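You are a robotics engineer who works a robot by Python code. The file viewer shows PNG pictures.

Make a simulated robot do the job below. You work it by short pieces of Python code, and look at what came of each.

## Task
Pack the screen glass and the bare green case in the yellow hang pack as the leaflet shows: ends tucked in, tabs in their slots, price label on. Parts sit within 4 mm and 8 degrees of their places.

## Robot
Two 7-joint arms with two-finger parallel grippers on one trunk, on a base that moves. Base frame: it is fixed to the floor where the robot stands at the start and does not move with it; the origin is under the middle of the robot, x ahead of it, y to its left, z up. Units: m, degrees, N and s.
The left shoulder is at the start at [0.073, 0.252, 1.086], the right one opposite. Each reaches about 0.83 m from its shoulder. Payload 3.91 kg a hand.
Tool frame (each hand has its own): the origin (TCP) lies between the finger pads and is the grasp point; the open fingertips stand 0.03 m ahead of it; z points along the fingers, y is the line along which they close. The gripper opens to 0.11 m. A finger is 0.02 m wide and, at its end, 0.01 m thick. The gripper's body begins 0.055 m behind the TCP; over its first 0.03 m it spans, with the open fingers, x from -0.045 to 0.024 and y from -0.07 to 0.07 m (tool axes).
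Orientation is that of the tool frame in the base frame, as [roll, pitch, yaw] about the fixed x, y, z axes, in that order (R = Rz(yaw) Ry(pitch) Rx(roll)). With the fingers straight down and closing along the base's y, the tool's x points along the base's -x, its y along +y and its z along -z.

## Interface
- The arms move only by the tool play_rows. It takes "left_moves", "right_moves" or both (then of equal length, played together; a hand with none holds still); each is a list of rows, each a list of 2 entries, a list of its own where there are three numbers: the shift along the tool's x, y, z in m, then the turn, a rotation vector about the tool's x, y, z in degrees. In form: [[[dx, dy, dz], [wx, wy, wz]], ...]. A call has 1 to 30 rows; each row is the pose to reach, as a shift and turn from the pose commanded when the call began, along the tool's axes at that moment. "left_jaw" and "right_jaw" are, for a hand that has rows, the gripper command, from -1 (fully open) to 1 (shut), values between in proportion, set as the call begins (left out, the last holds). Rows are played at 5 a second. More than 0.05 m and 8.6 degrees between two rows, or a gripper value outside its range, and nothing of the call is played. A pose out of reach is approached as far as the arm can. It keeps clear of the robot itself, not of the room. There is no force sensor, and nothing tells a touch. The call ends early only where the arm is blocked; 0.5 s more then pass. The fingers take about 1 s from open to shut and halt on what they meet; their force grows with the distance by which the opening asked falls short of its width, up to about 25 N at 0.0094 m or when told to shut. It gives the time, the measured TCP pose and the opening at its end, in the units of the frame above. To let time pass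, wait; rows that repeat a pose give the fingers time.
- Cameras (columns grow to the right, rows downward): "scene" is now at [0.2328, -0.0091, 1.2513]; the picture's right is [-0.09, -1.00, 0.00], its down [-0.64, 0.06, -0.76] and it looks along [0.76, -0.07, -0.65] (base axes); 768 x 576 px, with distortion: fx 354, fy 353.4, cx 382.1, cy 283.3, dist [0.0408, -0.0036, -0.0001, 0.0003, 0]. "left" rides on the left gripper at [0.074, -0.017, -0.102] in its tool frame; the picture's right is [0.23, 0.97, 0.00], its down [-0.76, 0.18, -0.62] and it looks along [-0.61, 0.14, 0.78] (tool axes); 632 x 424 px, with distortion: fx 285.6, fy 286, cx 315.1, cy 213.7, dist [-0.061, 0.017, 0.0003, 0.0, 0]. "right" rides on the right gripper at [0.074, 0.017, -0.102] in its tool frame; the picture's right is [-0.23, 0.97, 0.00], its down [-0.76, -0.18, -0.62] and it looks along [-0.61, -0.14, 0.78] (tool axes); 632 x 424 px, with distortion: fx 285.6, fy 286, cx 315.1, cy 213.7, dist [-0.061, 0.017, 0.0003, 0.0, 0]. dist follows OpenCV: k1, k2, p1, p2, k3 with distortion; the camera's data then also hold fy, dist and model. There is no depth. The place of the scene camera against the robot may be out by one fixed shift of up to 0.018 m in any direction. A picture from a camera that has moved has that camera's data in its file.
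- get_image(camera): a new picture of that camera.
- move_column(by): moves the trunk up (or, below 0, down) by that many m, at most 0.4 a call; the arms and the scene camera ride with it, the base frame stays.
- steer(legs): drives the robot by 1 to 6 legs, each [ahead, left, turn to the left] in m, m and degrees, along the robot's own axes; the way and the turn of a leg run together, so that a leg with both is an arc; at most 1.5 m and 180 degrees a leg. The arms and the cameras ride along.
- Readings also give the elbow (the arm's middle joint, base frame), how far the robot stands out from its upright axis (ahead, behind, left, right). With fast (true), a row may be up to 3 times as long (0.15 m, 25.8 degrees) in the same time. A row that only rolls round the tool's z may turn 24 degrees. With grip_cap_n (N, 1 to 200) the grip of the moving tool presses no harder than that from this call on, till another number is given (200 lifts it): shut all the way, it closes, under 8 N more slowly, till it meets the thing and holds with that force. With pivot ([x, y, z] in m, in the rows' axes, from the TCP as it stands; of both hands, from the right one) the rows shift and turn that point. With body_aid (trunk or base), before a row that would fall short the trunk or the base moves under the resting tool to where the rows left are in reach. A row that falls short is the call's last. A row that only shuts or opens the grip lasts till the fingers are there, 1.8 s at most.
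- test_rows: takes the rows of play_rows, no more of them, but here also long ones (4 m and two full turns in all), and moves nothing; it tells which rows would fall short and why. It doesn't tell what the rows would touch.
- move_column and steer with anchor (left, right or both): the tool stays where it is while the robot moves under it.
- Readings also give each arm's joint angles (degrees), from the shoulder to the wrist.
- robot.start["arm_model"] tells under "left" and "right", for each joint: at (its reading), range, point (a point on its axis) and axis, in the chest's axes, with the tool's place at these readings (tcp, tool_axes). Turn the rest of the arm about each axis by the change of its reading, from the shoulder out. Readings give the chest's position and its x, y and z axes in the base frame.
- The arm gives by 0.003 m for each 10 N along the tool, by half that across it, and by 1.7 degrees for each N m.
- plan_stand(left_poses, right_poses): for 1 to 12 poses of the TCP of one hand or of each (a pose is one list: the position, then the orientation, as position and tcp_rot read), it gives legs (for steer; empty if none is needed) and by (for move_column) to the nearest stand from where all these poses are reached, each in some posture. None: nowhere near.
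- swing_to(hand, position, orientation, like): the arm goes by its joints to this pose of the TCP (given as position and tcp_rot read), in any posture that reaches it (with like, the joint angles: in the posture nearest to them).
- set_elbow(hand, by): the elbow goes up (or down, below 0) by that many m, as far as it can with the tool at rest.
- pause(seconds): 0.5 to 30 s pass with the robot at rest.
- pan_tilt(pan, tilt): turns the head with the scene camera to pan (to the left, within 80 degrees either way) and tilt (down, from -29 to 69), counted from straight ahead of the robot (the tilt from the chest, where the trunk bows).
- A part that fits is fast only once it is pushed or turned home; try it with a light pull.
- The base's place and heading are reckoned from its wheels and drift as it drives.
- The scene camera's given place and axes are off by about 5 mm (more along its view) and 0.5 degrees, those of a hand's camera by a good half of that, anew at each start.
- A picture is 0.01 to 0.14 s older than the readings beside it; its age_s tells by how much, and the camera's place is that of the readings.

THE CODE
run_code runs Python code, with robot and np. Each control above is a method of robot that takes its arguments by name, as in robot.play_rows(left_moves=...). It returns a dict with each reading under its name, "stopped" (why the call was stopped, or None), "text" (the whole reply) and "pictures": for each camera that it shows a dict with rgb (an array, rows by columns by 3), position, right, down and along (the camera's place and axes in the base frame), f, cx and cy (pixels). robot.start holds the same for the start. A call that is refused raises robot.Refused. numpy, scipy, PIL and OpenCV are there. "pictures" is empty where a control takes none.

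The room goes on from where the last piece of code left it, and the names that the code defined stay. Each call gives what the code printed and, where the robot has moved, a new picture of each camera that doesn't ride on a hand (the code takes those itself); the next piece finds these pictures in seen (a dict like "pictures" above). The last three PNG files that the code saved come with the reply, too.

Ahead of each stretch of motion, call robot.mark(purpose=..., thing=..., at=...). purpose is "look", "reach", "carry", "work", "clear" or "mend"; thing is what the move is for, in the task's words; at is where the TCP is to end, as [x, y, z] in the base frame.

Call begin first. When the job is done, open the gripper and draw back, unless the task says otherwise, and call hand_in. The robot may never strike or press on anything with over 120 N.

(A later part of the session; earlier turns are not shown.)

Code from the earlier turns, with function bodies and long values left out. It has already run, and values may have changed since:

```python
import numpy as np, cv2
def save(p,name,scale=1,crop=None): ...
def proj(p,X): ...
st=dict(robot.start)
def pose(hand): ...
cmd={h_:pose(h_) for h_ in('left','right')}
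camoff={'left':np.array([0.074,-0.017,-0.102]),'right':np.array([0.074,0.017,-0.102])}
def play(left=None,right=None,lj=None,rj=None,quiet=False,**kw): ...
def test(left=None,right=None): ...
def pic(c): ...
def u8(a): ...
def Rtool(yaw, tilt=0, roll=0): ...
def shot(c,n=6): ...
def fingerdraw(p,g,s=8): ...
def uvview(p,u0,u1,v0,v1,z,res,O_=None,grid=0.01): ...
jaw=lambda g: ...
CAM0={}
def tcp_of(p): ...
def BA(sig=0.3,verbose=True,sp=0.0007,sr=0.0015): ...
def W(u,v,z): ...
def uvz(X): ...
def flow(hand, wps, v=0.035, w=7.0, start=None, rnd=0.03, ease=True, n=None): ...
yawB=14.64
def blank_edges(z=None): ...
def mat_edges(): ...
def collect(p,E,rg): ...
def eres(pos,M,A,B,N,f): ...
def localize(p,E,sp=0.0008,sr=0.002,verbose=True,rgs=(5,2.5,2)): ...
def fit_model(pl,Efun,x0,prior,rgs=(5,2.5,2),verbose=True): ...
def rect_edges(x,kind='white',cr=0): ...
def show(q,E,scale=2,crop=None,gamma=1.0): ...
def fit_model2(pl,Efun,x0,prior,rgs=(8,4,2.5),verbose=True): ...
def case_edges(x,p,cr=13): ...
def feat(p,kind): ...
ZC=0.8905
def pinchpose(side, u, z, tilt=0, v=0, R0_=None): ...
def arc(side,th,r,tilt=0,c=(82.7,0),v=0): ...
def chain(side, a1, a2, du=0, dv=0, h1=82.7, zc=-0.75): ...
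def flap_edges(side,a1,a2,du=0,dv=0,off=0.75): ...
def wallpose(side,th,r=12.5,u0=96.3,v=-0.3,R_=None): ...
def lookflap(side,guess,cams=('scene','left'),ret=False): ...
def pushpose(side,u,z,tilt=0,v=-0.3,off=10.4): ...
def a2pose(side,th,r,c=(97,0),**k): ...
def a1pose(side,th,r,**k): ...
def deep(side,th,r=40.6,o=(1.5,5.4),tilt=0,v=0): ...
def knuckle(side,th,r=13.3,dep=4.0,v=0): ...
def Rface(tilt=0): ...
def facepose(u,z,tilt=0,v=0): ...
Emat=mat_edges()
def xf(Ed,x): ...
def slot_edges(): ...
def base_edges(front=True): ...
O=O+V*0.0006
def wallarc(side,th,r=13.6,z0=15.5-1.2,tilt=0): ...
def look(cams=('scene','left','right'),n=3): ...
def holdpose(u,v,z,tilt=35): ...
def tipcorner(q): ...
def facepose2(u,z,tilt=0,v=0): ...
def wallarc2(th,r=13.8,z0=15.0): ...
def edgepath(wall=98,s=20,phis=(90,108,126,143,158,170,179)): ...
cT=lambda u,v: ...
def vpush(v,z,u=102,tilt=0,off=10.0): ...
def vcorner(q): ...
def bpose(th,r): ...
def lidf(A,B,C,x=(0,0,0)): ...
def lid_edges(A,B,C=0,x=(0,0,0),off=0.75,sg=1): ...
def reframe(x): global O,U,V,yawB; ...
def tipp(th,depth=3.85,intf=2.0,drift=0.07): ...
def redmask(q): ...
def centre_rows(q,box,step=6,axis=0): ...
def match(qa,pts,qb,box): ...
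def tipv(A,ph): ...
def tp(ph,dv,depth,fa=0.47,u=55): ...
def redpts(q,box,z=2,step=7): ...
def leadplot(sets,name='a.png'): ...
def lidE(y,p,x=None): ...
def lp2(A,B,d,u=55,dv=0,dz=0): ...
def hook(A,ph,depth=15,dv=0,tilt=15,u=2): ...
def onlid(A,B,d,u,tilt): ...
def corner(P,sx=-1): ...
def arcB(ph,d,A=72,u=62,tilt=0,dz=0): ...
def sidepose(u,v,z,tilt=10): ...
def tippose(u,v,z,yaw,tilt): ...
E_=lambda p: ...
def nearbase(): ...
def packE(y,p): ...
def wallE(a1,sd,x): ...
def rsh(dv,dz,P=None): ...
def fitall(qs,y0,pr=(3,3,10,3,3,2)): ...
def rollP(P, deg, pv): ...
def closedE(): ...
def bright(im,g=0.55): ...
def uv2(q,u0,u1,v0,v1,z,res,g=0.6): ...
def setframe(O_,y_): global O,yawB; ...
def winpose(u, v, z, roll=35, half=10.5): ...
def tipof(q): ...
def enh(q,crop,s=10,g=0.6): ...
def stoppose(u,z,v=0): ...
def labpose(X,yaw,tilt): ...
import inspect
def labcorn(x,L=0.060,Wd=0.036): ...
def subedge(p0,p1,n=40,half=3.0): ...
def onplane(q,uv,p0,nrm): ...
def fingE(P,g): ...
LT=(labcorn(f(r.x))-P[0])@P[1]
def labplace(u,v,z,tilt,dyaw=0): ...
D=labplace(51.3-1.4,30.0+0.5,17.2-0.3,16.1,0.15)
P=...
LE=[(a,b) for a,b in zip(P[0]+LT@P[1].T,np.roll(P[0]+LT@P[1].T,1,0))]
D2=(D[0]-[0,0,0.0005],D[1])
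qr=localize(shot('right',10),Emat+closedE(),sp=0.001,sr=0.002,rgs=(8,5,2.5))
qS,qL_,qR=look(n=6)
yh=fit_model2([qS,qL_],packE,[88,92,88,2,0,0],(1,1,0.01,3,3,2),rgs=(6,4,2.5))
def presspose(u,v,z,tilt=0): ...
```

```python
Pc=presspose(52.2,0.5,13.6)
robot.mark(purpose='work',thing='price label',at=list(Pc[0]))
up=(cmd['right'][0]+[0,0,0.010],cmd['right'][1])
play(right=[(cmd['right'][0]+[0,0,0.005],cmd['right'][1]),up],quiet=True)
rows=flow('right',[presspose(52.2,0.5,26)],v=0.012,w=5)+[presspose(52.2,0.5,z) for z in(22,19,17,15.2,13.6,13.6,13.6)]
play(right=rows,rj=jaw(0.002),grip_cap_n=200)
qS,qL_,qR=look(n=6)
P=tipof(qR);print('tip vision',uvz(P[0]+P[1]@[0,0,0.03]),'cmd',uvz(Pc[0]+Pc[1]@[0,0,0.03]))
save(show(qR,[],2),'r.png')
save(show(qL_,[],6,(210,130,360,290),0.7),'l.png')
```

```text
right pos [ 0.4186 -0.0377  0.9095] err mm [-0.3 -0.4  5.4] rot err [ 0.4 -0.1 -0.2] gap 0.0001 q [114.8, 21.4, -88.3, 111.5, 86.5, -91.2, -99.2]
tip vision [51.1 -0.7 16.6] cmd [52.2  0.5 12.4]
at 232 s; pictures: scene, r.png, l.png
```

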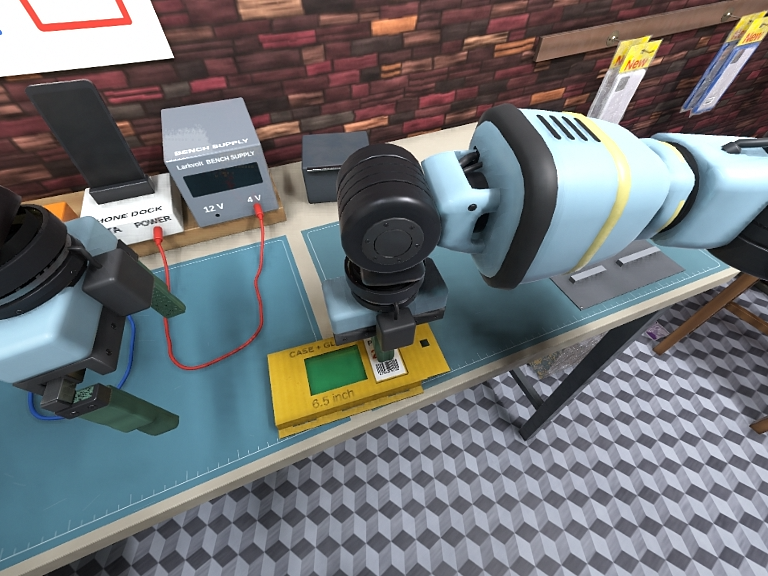

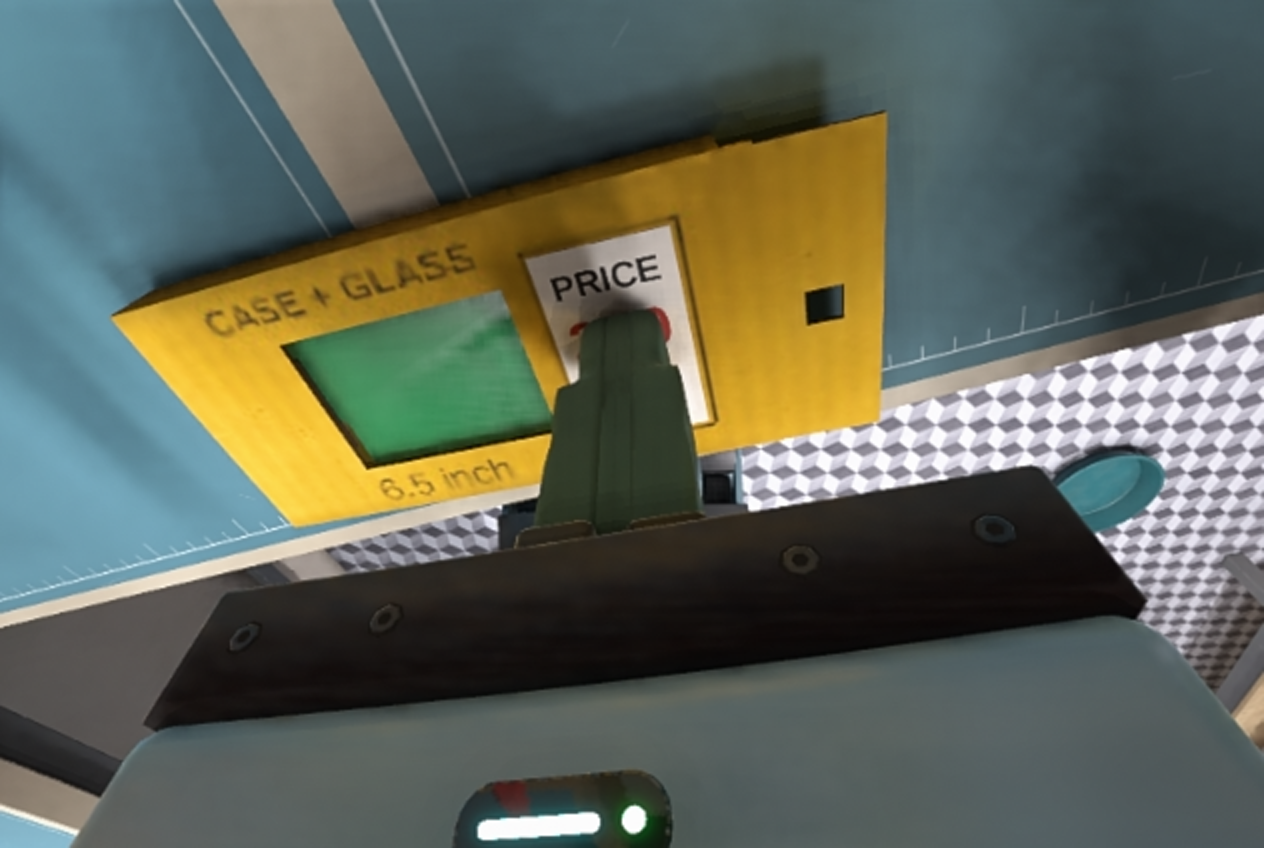

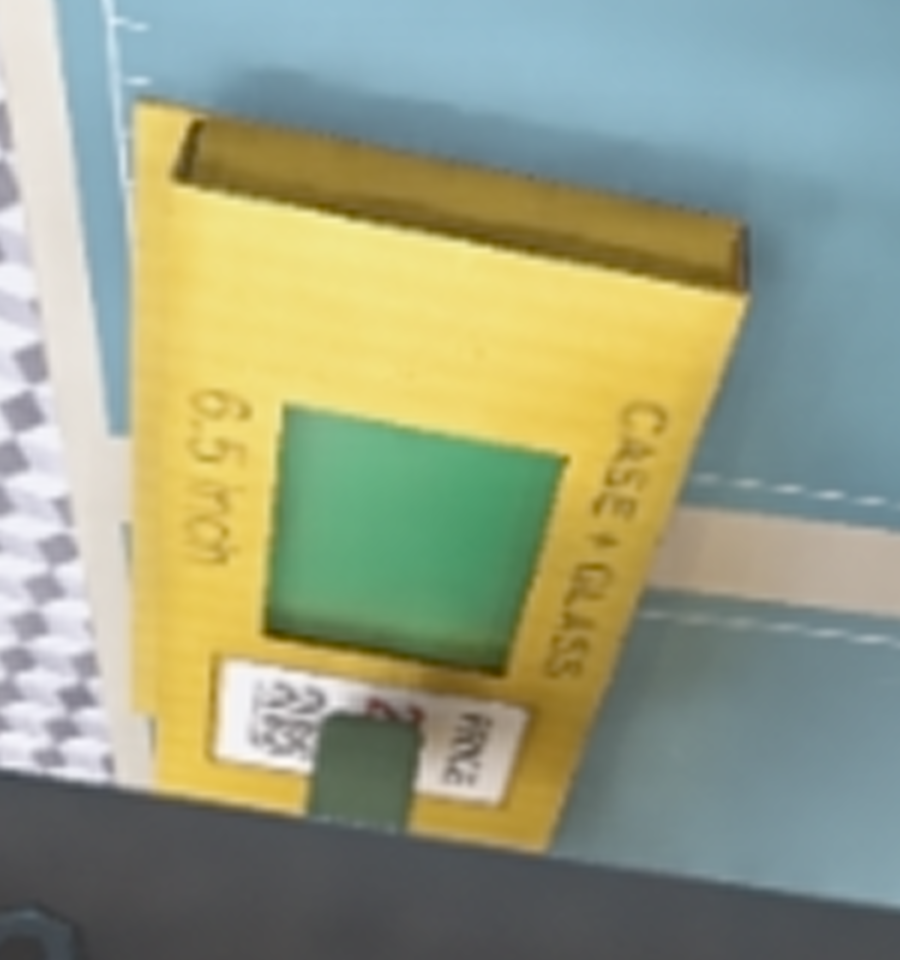

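```python
robot.mark(purpose='work',thing='price label',at=list(presspose(53,-18,15)[0]))
seq=[(0.5,18),(0.5,22),(6,24.5),(15,24.5),(19.5,22),(19.5,18),(19.5,15),(19.5,15),(19.5,15),(19.5,18),(19.5,22),(12,25),(0,26),(-11,25),(-17.5,22),(-17.5,18),(-17.5,15),(-17.5,15),(-17.5,15),(-17.5,18),(-17.5,23),(-17.5,30)]
play(right=[presspose(53.2,v,z) for v,z in seq])
qS,qL_,qR=look(n=8)
yh=fit_model2([qS,qL_],packE,[88,92,88,2,0,0],(1,1,0.01,3,3,2),rgs=(6,4,2.5));print(yh)
save(show(qR,[],2),'r.png')
save(show(qL_,[],6,(210,130,360,290),0.7),'l.png')
save(uv2(qR,10,95,-50,50,16,0.1),'s.png')
```

```text
right pos [ 0.4018 -0.041   0.92  ] err mm [ 0.6  0.1 -0.5] rot err [ 0.3 -0.1 -0.1] gap 0.0001 q [115.2, 22.3, -87.6, 115.3, 87.6, -92.1, -96.3]
fit [88.27 91.72 88.    2.13 -0.36  0.55] n 839 med 0.13
[88.269  91.7169 88.      2.127  -0.3587  0.5504]
at 237 s; pictures: scene, r.png, l.png, s.png
```

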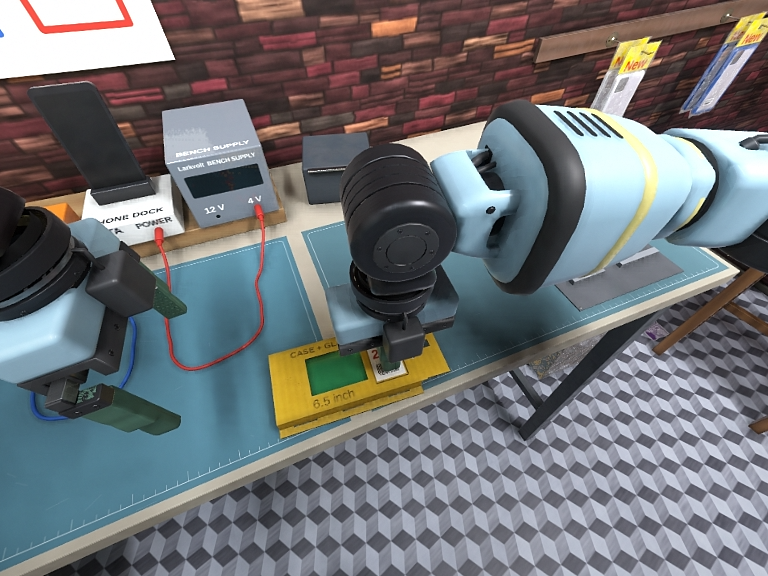

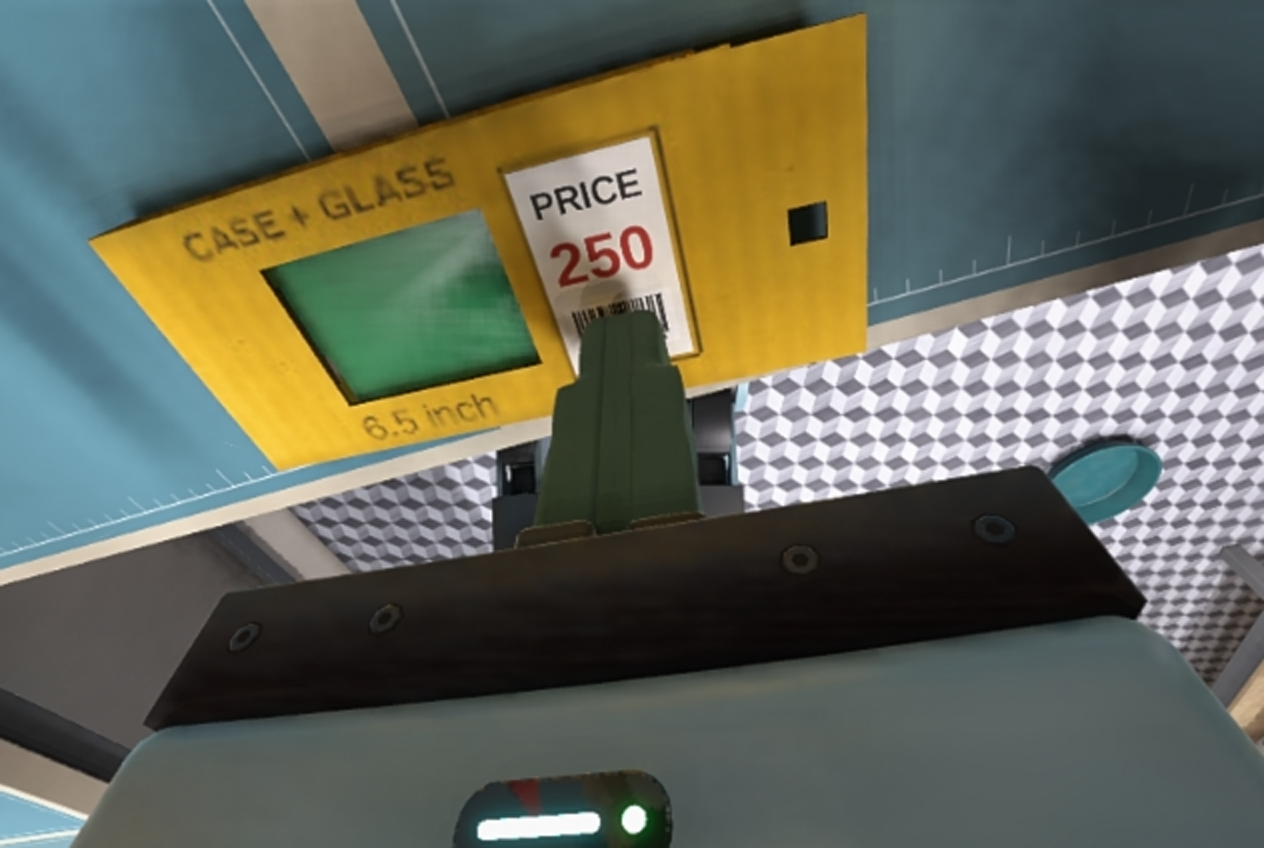

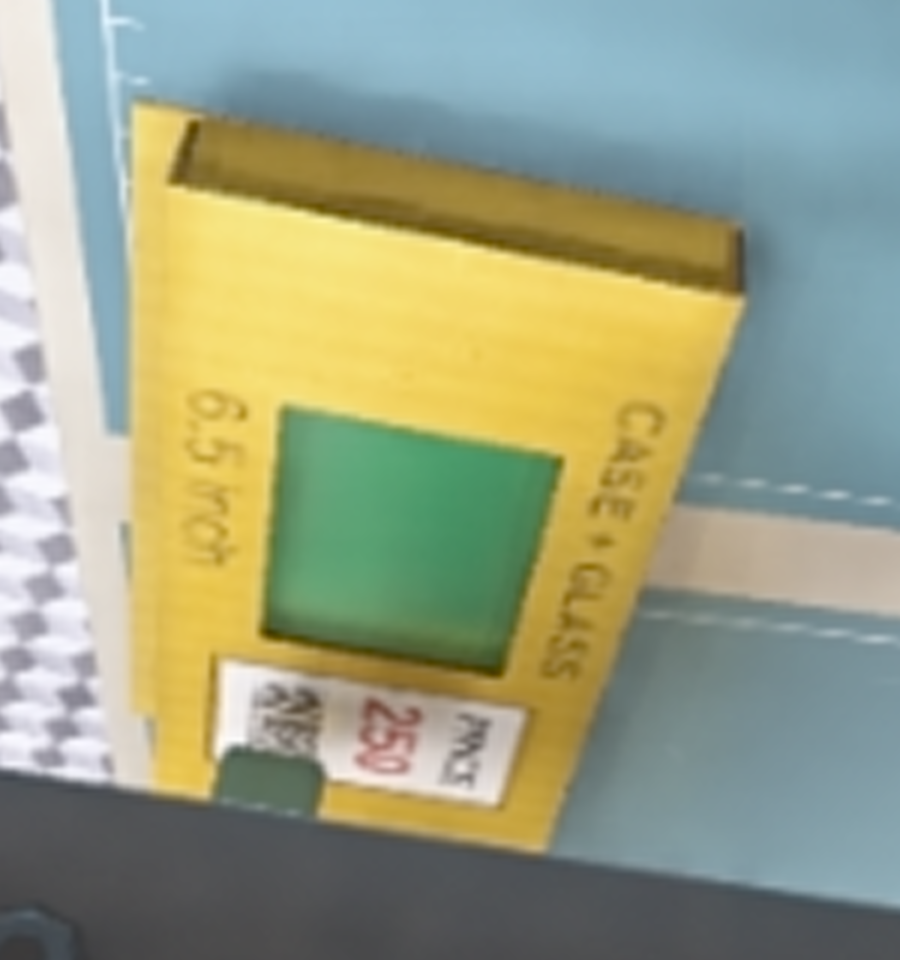

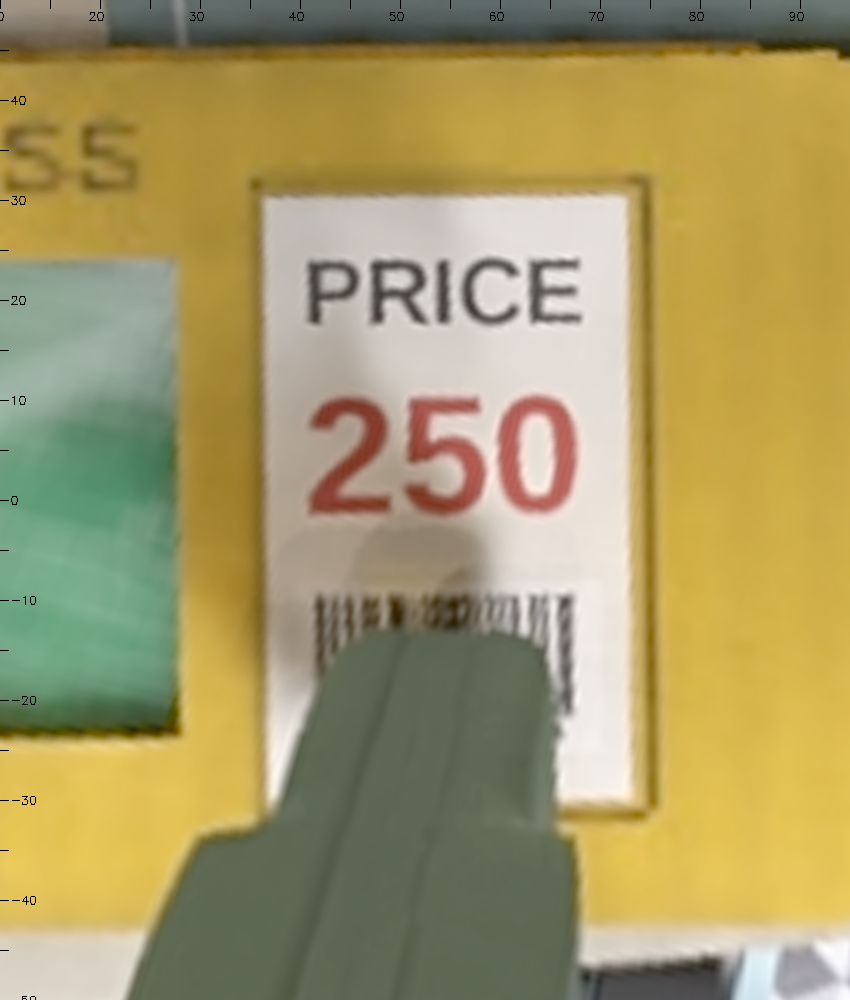

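```python
E_=presspose(175,95,70)
rows=flow('right',[presspose(75,0,62),E_],v=0.03,rnd=0.04)
print(test(right=rows))
robot.mark(purpose='clear',thing='yellow hang pack',at=list(E_[0]))
play(right=rows,rj=-1)
qS,qL_,qR=look(n=12)
yh=fit_model2([qS,qL_,qR],packE,[88,92,88,2,0,0],(1,1,0.01,3,3,2),rgs=(6,4,2.5));print(yh)
save(show(qR,[],2),'r.png')
c=proj(qR,[W(85,30,0.869)])[0].astype(int);print(c)
save(show(qR,[],10,(c[0]-50,c[1]-40,c[0]+50,c[1]+45),0.5),'l.png')
save(show(qS,[],5,(255,300,465,450),0.8),'s.png')
```

```text
every row is in reach
right pos [ 0.5318 -0.1431  0.9598] err mm [-0.   0.2 -0.7] rot err [-0.1 -0.1 -0. ] gap 0.1096 q [118.0, 32.0, -83.8, 94.9, 90.2, -96.0, -126.3]
fit [88.31 92.88 88.    2.76 -0.33  0.62] n 1202 med 0.38
[88.3138 92.876  88.      2.7602 -0.326   0.6155]
[227 218]
at 239 s; pictures: scene, r.png, l.png, s.png
```

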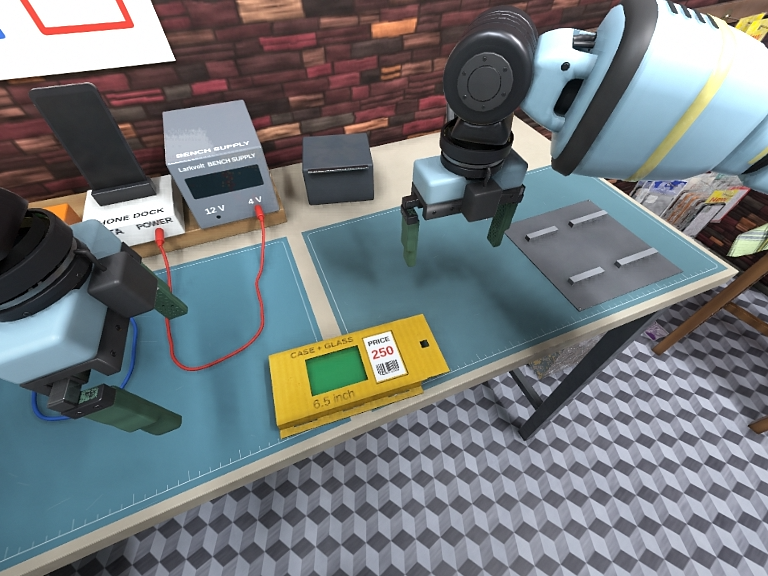

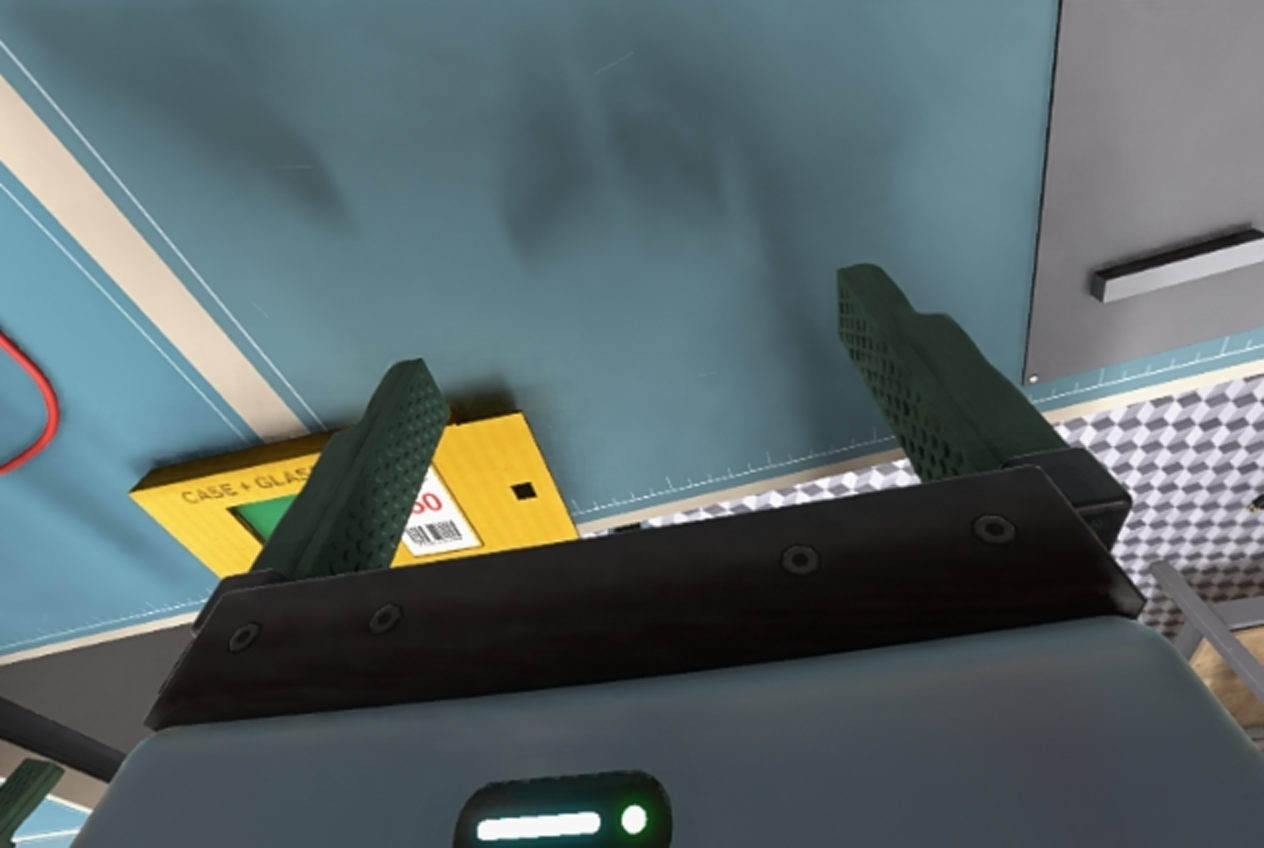

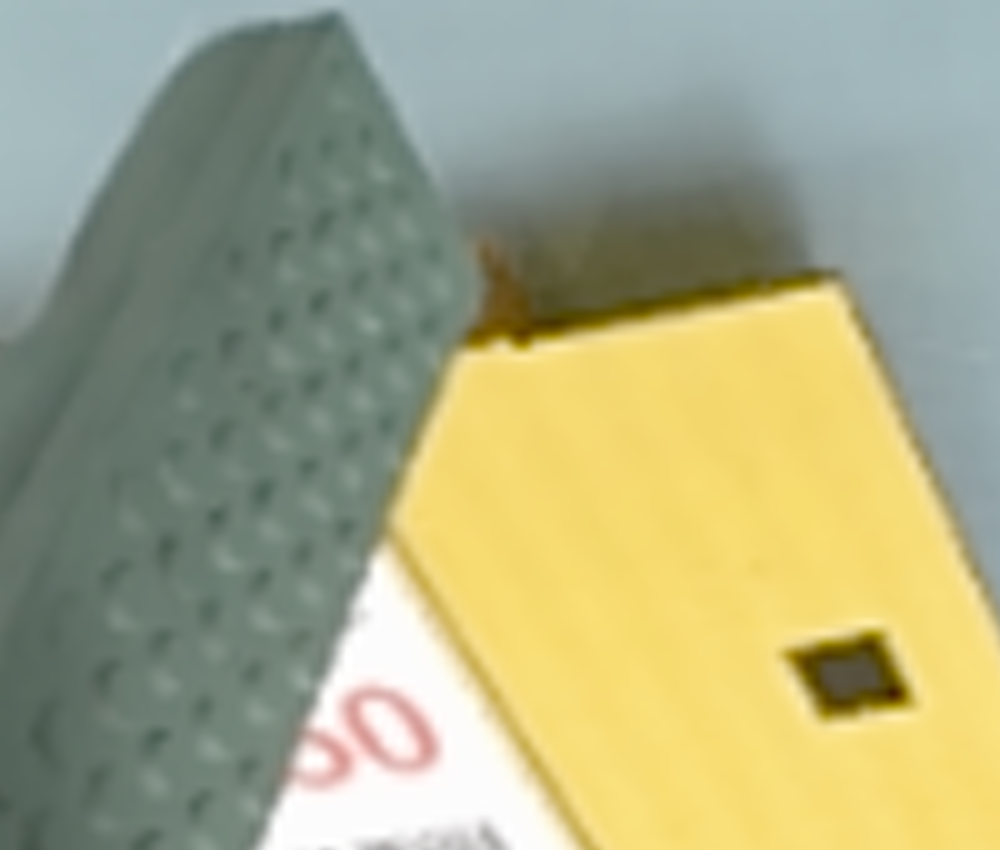

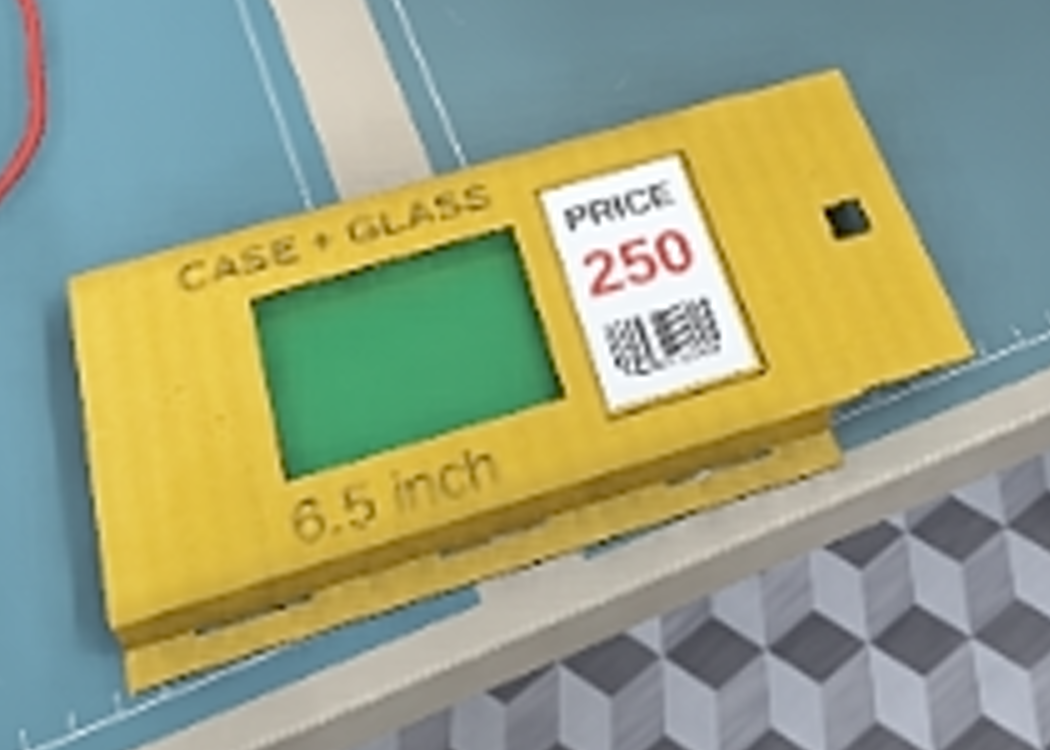

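```python
yh=fit_model2([qS],packE,[88,92,88,2,0,0],(1,1,0.01,3,3,2),rgs=(6,4,2.5));print(yh)
if not globals().get('_rf2'): reframe(yh[3:]); _rf2=True
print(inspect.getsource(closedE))
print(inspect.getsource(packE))
qr=localize(shot('right',24),closedE(),sp=0.002,sr=0.002,rgs=(8,5,2.5))
print(uvz(qr['position']))
sc=24;c=proj(qr,[W(85,42,0.869)])[0].astype(int);cr=(c[0]-20,c[1]-18,c[0]+20,c[1]+18)
im=show(qr,[],sc,None,0.5).copy()
def ln(a,b,col):
    p=((proj(qr,[W(a[0],a[1],O[2]+a[2]/1000),W(b[0],b[1],O[2]+b[2]/1000)])+.5)*sc-.5).round().astype(int);cv2.line(im,tuple(map(int,p[0])),tuple(map(int,p[1])),col,1)
ln((83,44,-1),(83,44,16),(0,0,255));ln((83,42,-1),(83,20,-1),(0,0,255))
for a,col in((0,(255,0,0)),(15,(255,0,255)),(30,(0,255,255))):
    ln((83,42,0),(83+14.5*np.sin(np.radians(a)),42,14.5*np.cos(np.radians(a))),col)
save(im[cr[1]*sc:cr[3]*sc,cr[0]*sc:cr[2]*sc],'r.png')
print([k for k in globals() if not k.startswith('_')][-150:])
```

```text
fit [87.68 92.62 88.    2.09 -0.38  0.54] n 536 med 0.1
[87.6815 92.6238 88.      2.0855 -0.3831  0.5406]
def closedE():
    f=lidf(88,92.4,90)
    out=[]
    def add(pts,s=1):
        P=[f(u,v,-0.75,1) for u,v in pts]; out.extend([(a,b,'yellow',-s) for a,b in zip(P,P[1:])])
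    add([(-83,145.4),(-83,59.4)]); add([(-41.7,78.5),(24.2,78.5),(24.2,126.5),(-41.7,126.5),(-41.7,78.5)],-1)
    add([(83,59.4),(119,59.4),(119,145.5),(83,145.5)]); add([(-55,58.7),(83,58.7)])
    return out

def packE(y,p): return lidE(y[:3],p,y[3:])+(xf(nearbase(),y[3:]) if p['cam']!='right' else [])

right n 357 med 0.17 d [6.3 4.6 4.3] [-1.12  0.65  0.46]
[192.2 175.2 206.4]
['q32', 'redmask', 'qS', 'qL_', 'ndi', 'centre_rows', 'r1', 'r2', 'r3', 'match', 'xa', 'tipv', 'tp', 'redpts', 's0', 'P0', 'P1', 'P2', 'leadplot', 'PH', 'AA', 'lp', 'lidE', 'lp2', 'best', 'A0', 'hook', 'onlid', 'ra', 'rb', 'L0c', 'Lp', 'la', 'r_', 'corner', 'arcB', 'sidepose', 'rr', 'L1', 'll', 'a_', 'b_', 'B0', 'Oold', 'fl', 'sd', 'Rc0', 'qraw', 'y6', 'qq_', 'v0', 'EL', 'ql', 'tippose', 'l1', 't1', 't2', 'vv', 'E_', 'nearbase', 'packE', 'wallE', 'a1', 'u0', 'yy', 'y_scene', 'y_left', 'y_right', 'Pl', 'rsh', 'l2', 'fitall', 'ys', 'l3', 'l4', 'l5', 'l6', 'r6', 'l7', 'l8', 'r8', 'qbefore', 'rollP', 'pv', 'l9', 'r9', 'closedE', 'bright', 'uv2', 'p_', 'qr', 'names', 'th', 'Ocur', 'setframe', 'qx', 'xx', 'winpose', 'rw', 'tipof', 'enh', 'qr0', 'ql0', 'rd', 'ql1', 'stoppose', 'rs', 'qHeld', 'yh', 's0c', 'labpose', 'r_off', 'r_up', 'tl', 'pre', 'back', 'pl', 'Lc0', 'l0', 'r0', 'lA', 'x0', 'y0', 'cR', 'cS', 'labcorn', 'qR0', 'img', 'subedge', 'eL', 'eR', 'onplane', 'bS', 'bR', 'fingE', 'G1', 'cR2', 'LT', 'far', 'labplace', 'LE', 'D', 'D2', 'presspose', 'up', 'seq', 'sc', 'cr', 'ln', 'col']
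at 239 s; pictures: r.png
```

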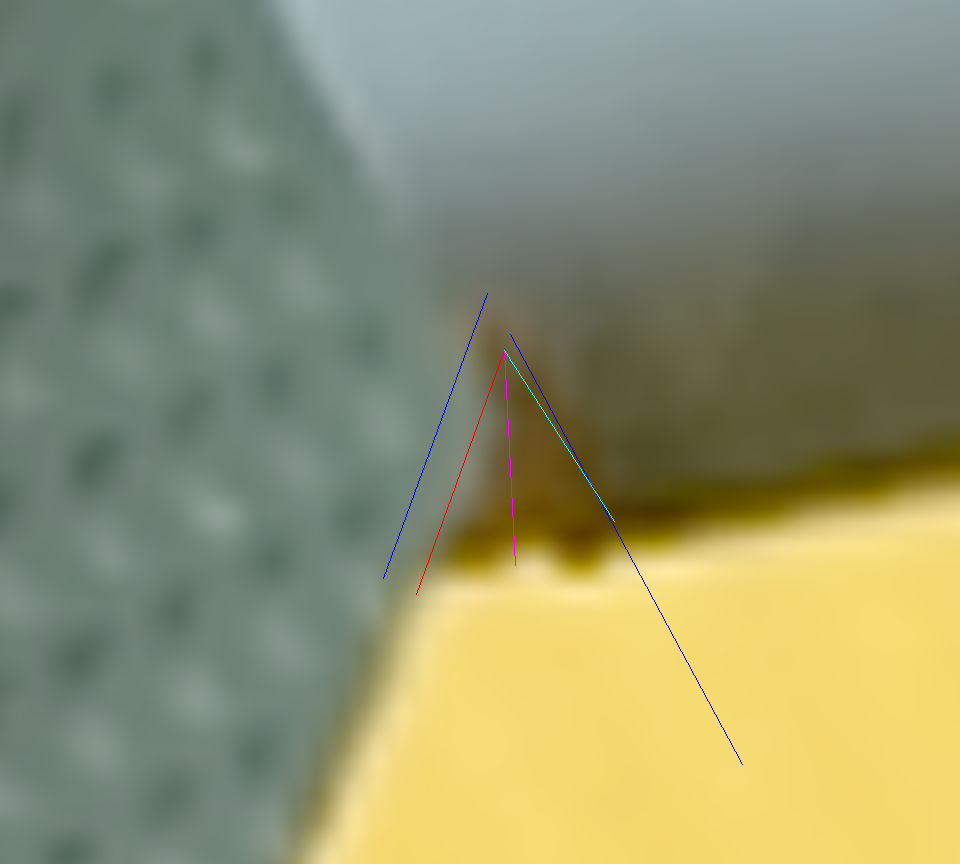

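```python
def camat(P,c='right'):
    q=dict(qR); M=P[1]@CAM0[c][1]; q.update(position=P[0]+P[1]@camoff[c],right=M[:,0],down=M[:,1],along=M[:,2]); return q
for u,v,z,tl in((140,110,50,0),(125,80,50,-20),(130,70,45,-25),(130,90,45,-20),(130,70,45,-30)):
    R_=Rtool(180+yawB,-tl);P=(W(u,v,ZC-0.03+z/1000)-R_@[0,0,0.03],R_)
    q=camat(P);print((u,v,z,tl),uvz(q['position']),proj(q,[W(83,44,O[2]),W(83,44,O[2]+.016),W(119,44,O[2]+.016),W(83,-44,O[2])]).round().tolist(),test(right=[P]))
```

```text
(140, 110, 50, 0) [157.  184.  180.8] [[267.0, 222.0], [264.0, 235.0], [308.0, 228.0], [296.0, 286.0]] every row is in reach
(125, 80, 50, -20) [142.  194.7 147.5] [[266.0, 162.0], [266.0, 179.0], [314.0, 168.0], [297.0, 219.0]] every row is in reach
(130, 70, 45, -25) [147.  192.9 132.1] [[252.0, 154.0], [252.0, 172.0], [303.0, 161.0], [288.0, 209.0]] every row is in reach
(130, 90, 45, -20) [147.  204.7 142.5] [[264.0, 177.0], [264.0, 193.0], [311.0, 184.0], [295.0, 229.0]] every row is in reach
(130, 70, 45, -30) [147.  200.1 121.1] [[250.0, 148.0], [250.0, 168.0], [302.0, 156.0], [286.0, 198.0]] every row is in reach
at 239 s; pictures: scene
```

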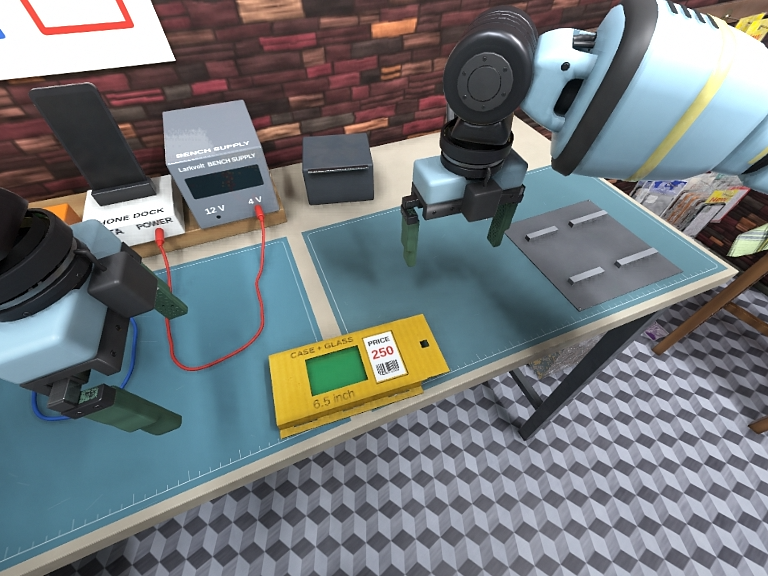

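```python
R_=Rtool(180+yawB,30);P=(W(132,72,ZC-0.03+0.048)-R_@[0,0,0.03],R_)
robot.mark(purpose='look',thing='yellow hang pack',at=list(P[0]))
play(right=flow('right',[P],v=0.03))
qr=localize(shot('right',24),closedE(),sp=0.002,sr=0.002,rgs=(8,5,2.5))
print(uvz(qr['position']))
save(show(qr,[],2),'s.png')
def endview(qr,name,lines=True,sc=16,hw=32,hh=26,g=0.5):
    c=proj(qr,[W(88,42,0.869)])[0].astype(int);cr=(c[0]-hw,c[1]-hh,c[0]+hw,c[1]+hh)
    im=show(qr,[],sc,None,g).copy()
    def ln(a,b,col):
        p=((proj(qr,[W(a[0],a[1],O[2]+a[2]/1000),W(b[0],b[1],O[2]+b[2]/1000)])+.5)*sc-.5).round().astype(int);cv2.line(im,tuple(map(int,p[0])),tuple(map(int,p[1])),col,1)
    if lines:
        ln((83,44,-1),(83,44,16),(0,0,255));ln((83,42,-1),(83,20,-1),(0,0,255))
        for a,col in((0,(255,0,0)),(15,(255,0,255)),(30,(0,255,255))):
            ln((83,42,0),(83+14.5*np.sin(np.radians(a)),42,14.5*np.cos(np.radians(a))),col)
    save(im[cr[1]*sc:cr[3]*sc,cr[0]*sc:cr[2]*sc],name)
endview(qr,'r.png');endview(qr,'l.png',False)
```

```text
right pos [ 0.519  -0.1041  0.9354] err mm [ 0.9 -0.8  0.9] rot err [ 0.2  0.  -0.3] gap 0.1096 q [121.7, 15.1, -97.1, 66.8, 115.5, -107.3, -135.9]
right n 498 med 0.11 d [ 0.2 -0.5  0. ] [ 0.04 -0.25 -0.15]
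[153.8 204.7 125.5]
at 240 s; pictures: scene, s.png, r.png, l.png
```

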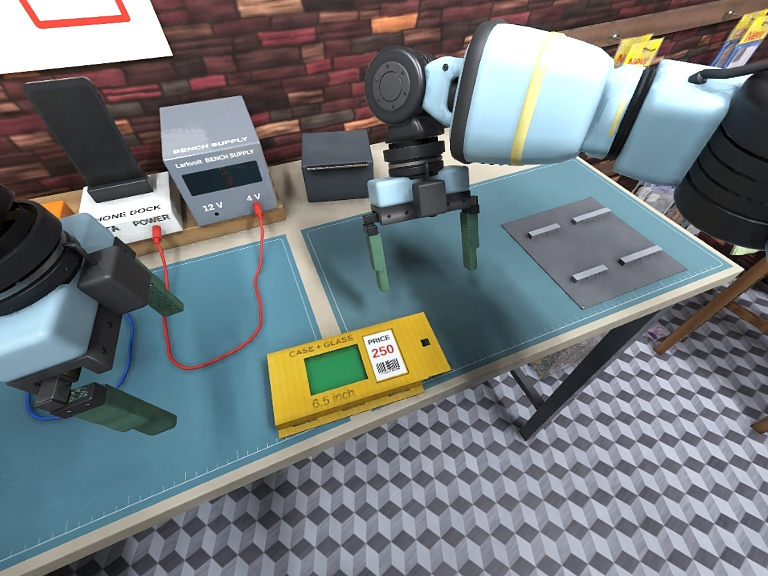

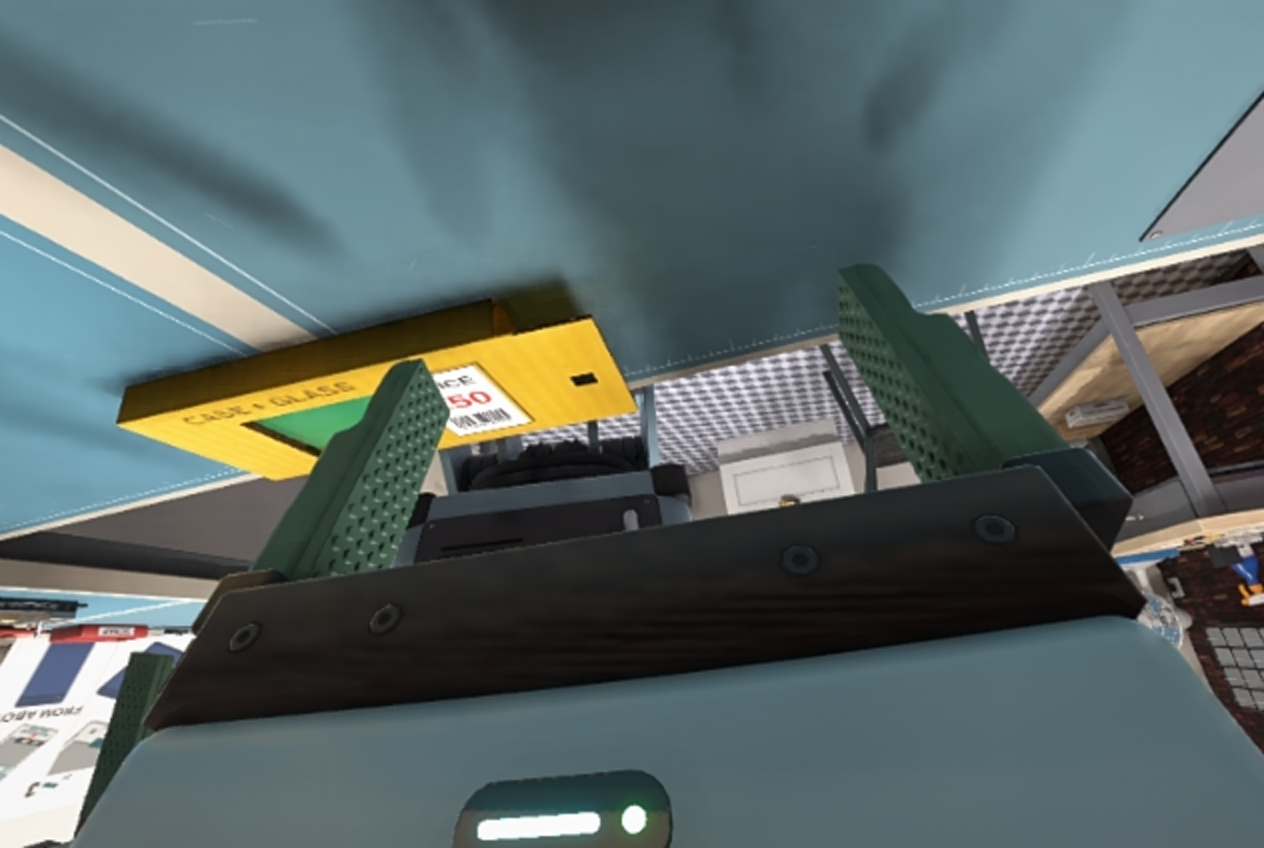

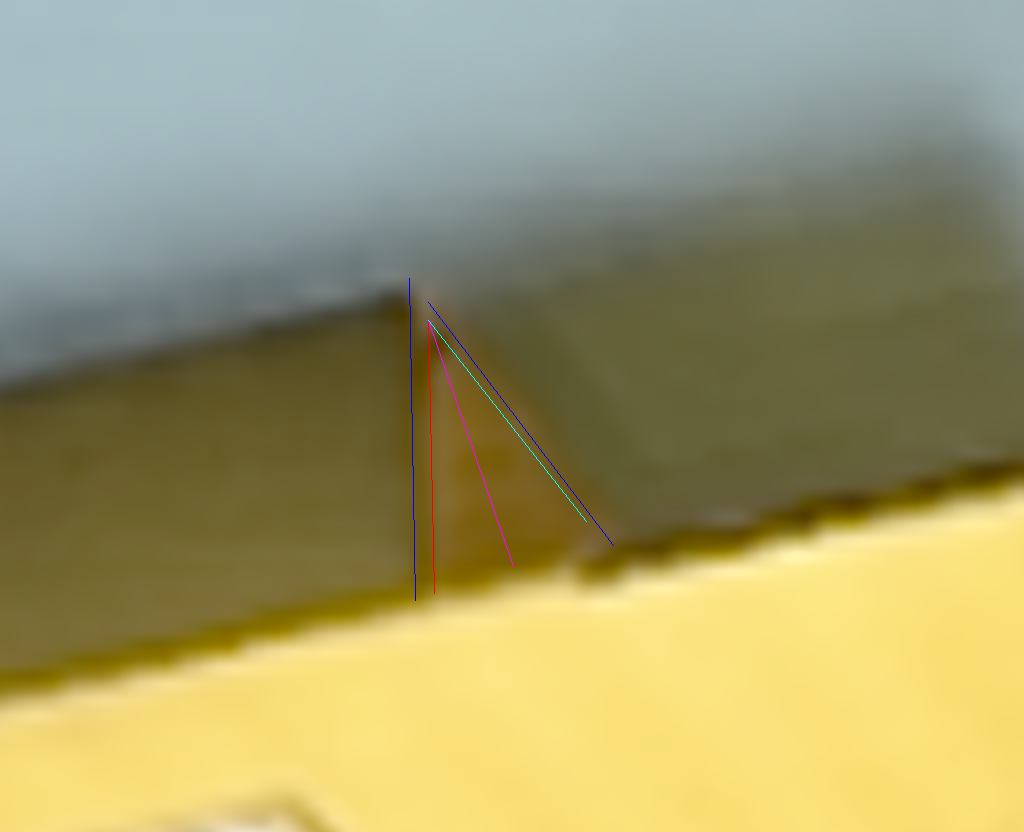

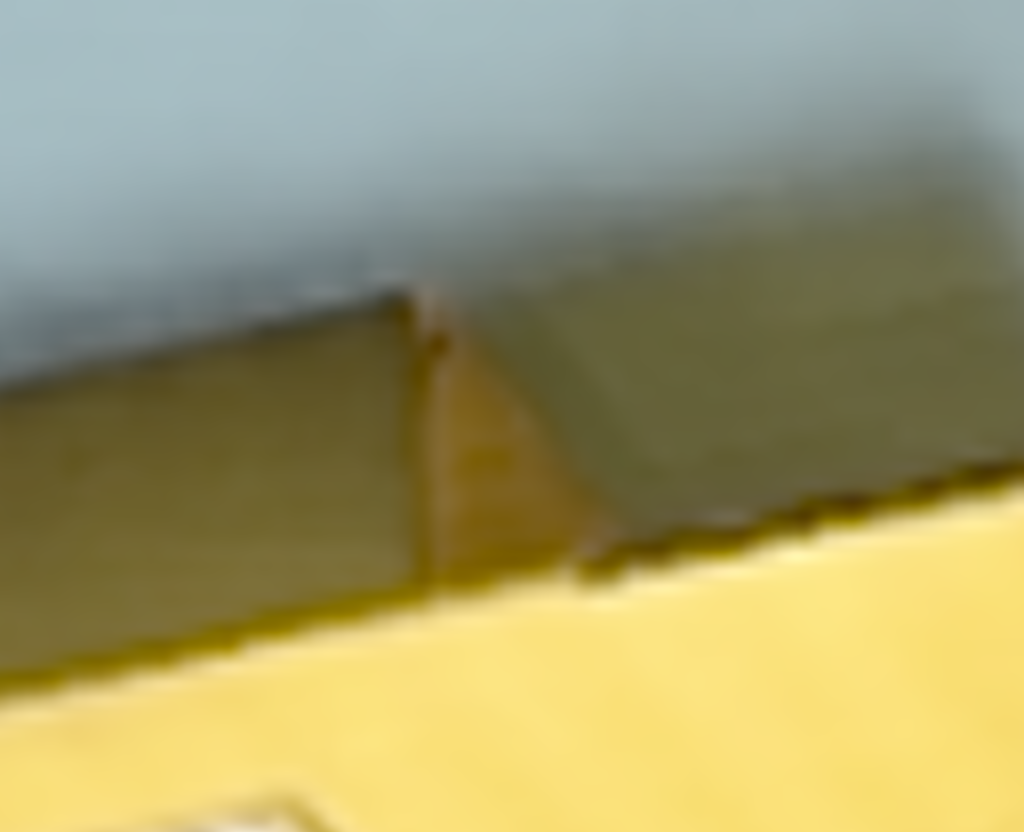

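```python
R_=Rtool(180+yawB,15);P=(W(200,100,ZC-0.03+0.15)-R_@[0,0,0.03],R_)
rows=flow('right',[P],v=0.035);t=test(right=rows);print(t);assert t.startswith('every')
robot.mark(purpose='clear',thing='yellow hang pack',at=list(P[0]))
play(right=rows)
qS,qL_,qR=look(n=16)
print(fit_model2([qS],packE,[88,92,88,0,0,0],(1,1,0.01,3,3,2),rgs=(6,4,2.5)))
save(uv2(qS,-100,130,-65,55,16,0.2),'s.png')
save(show(qL_,[],8,(220,130,350,290),0.7),'l.png')
s0i=robot.start['pictures']['scene']['rgb']
save(np.concatenate([u8(s0i),u8(qS['rgb'])],1),'r.png')
print(st['left_finger_gap'],st['right_finger_gap'],uvz(pose('left')[0]),uvz(pose('right')[0]))
```

```text
every row is in reach
right pos [ 0.5509 -0.1679  1.0394] err mm [ 0.8 -1.1 -0.1] rot err [ 0.1 -0.2 -0.3] gap 0.1096 q [134.2, 25.2, -97.1, 73.4, 113.2, -105.2, -140.3]
fit [87.64 92.64 88.    0.03  0.01  0.  ] n 538 med 0.1
[87.6372 92.6365 88.      0.0308  0.0051  0.0049]
0.1096 0.1096 [-158.2   12.1  127.1] [201.2 108.4 177.7]
at 242 s; pictures: scene, s.png, l.png, r.png
```

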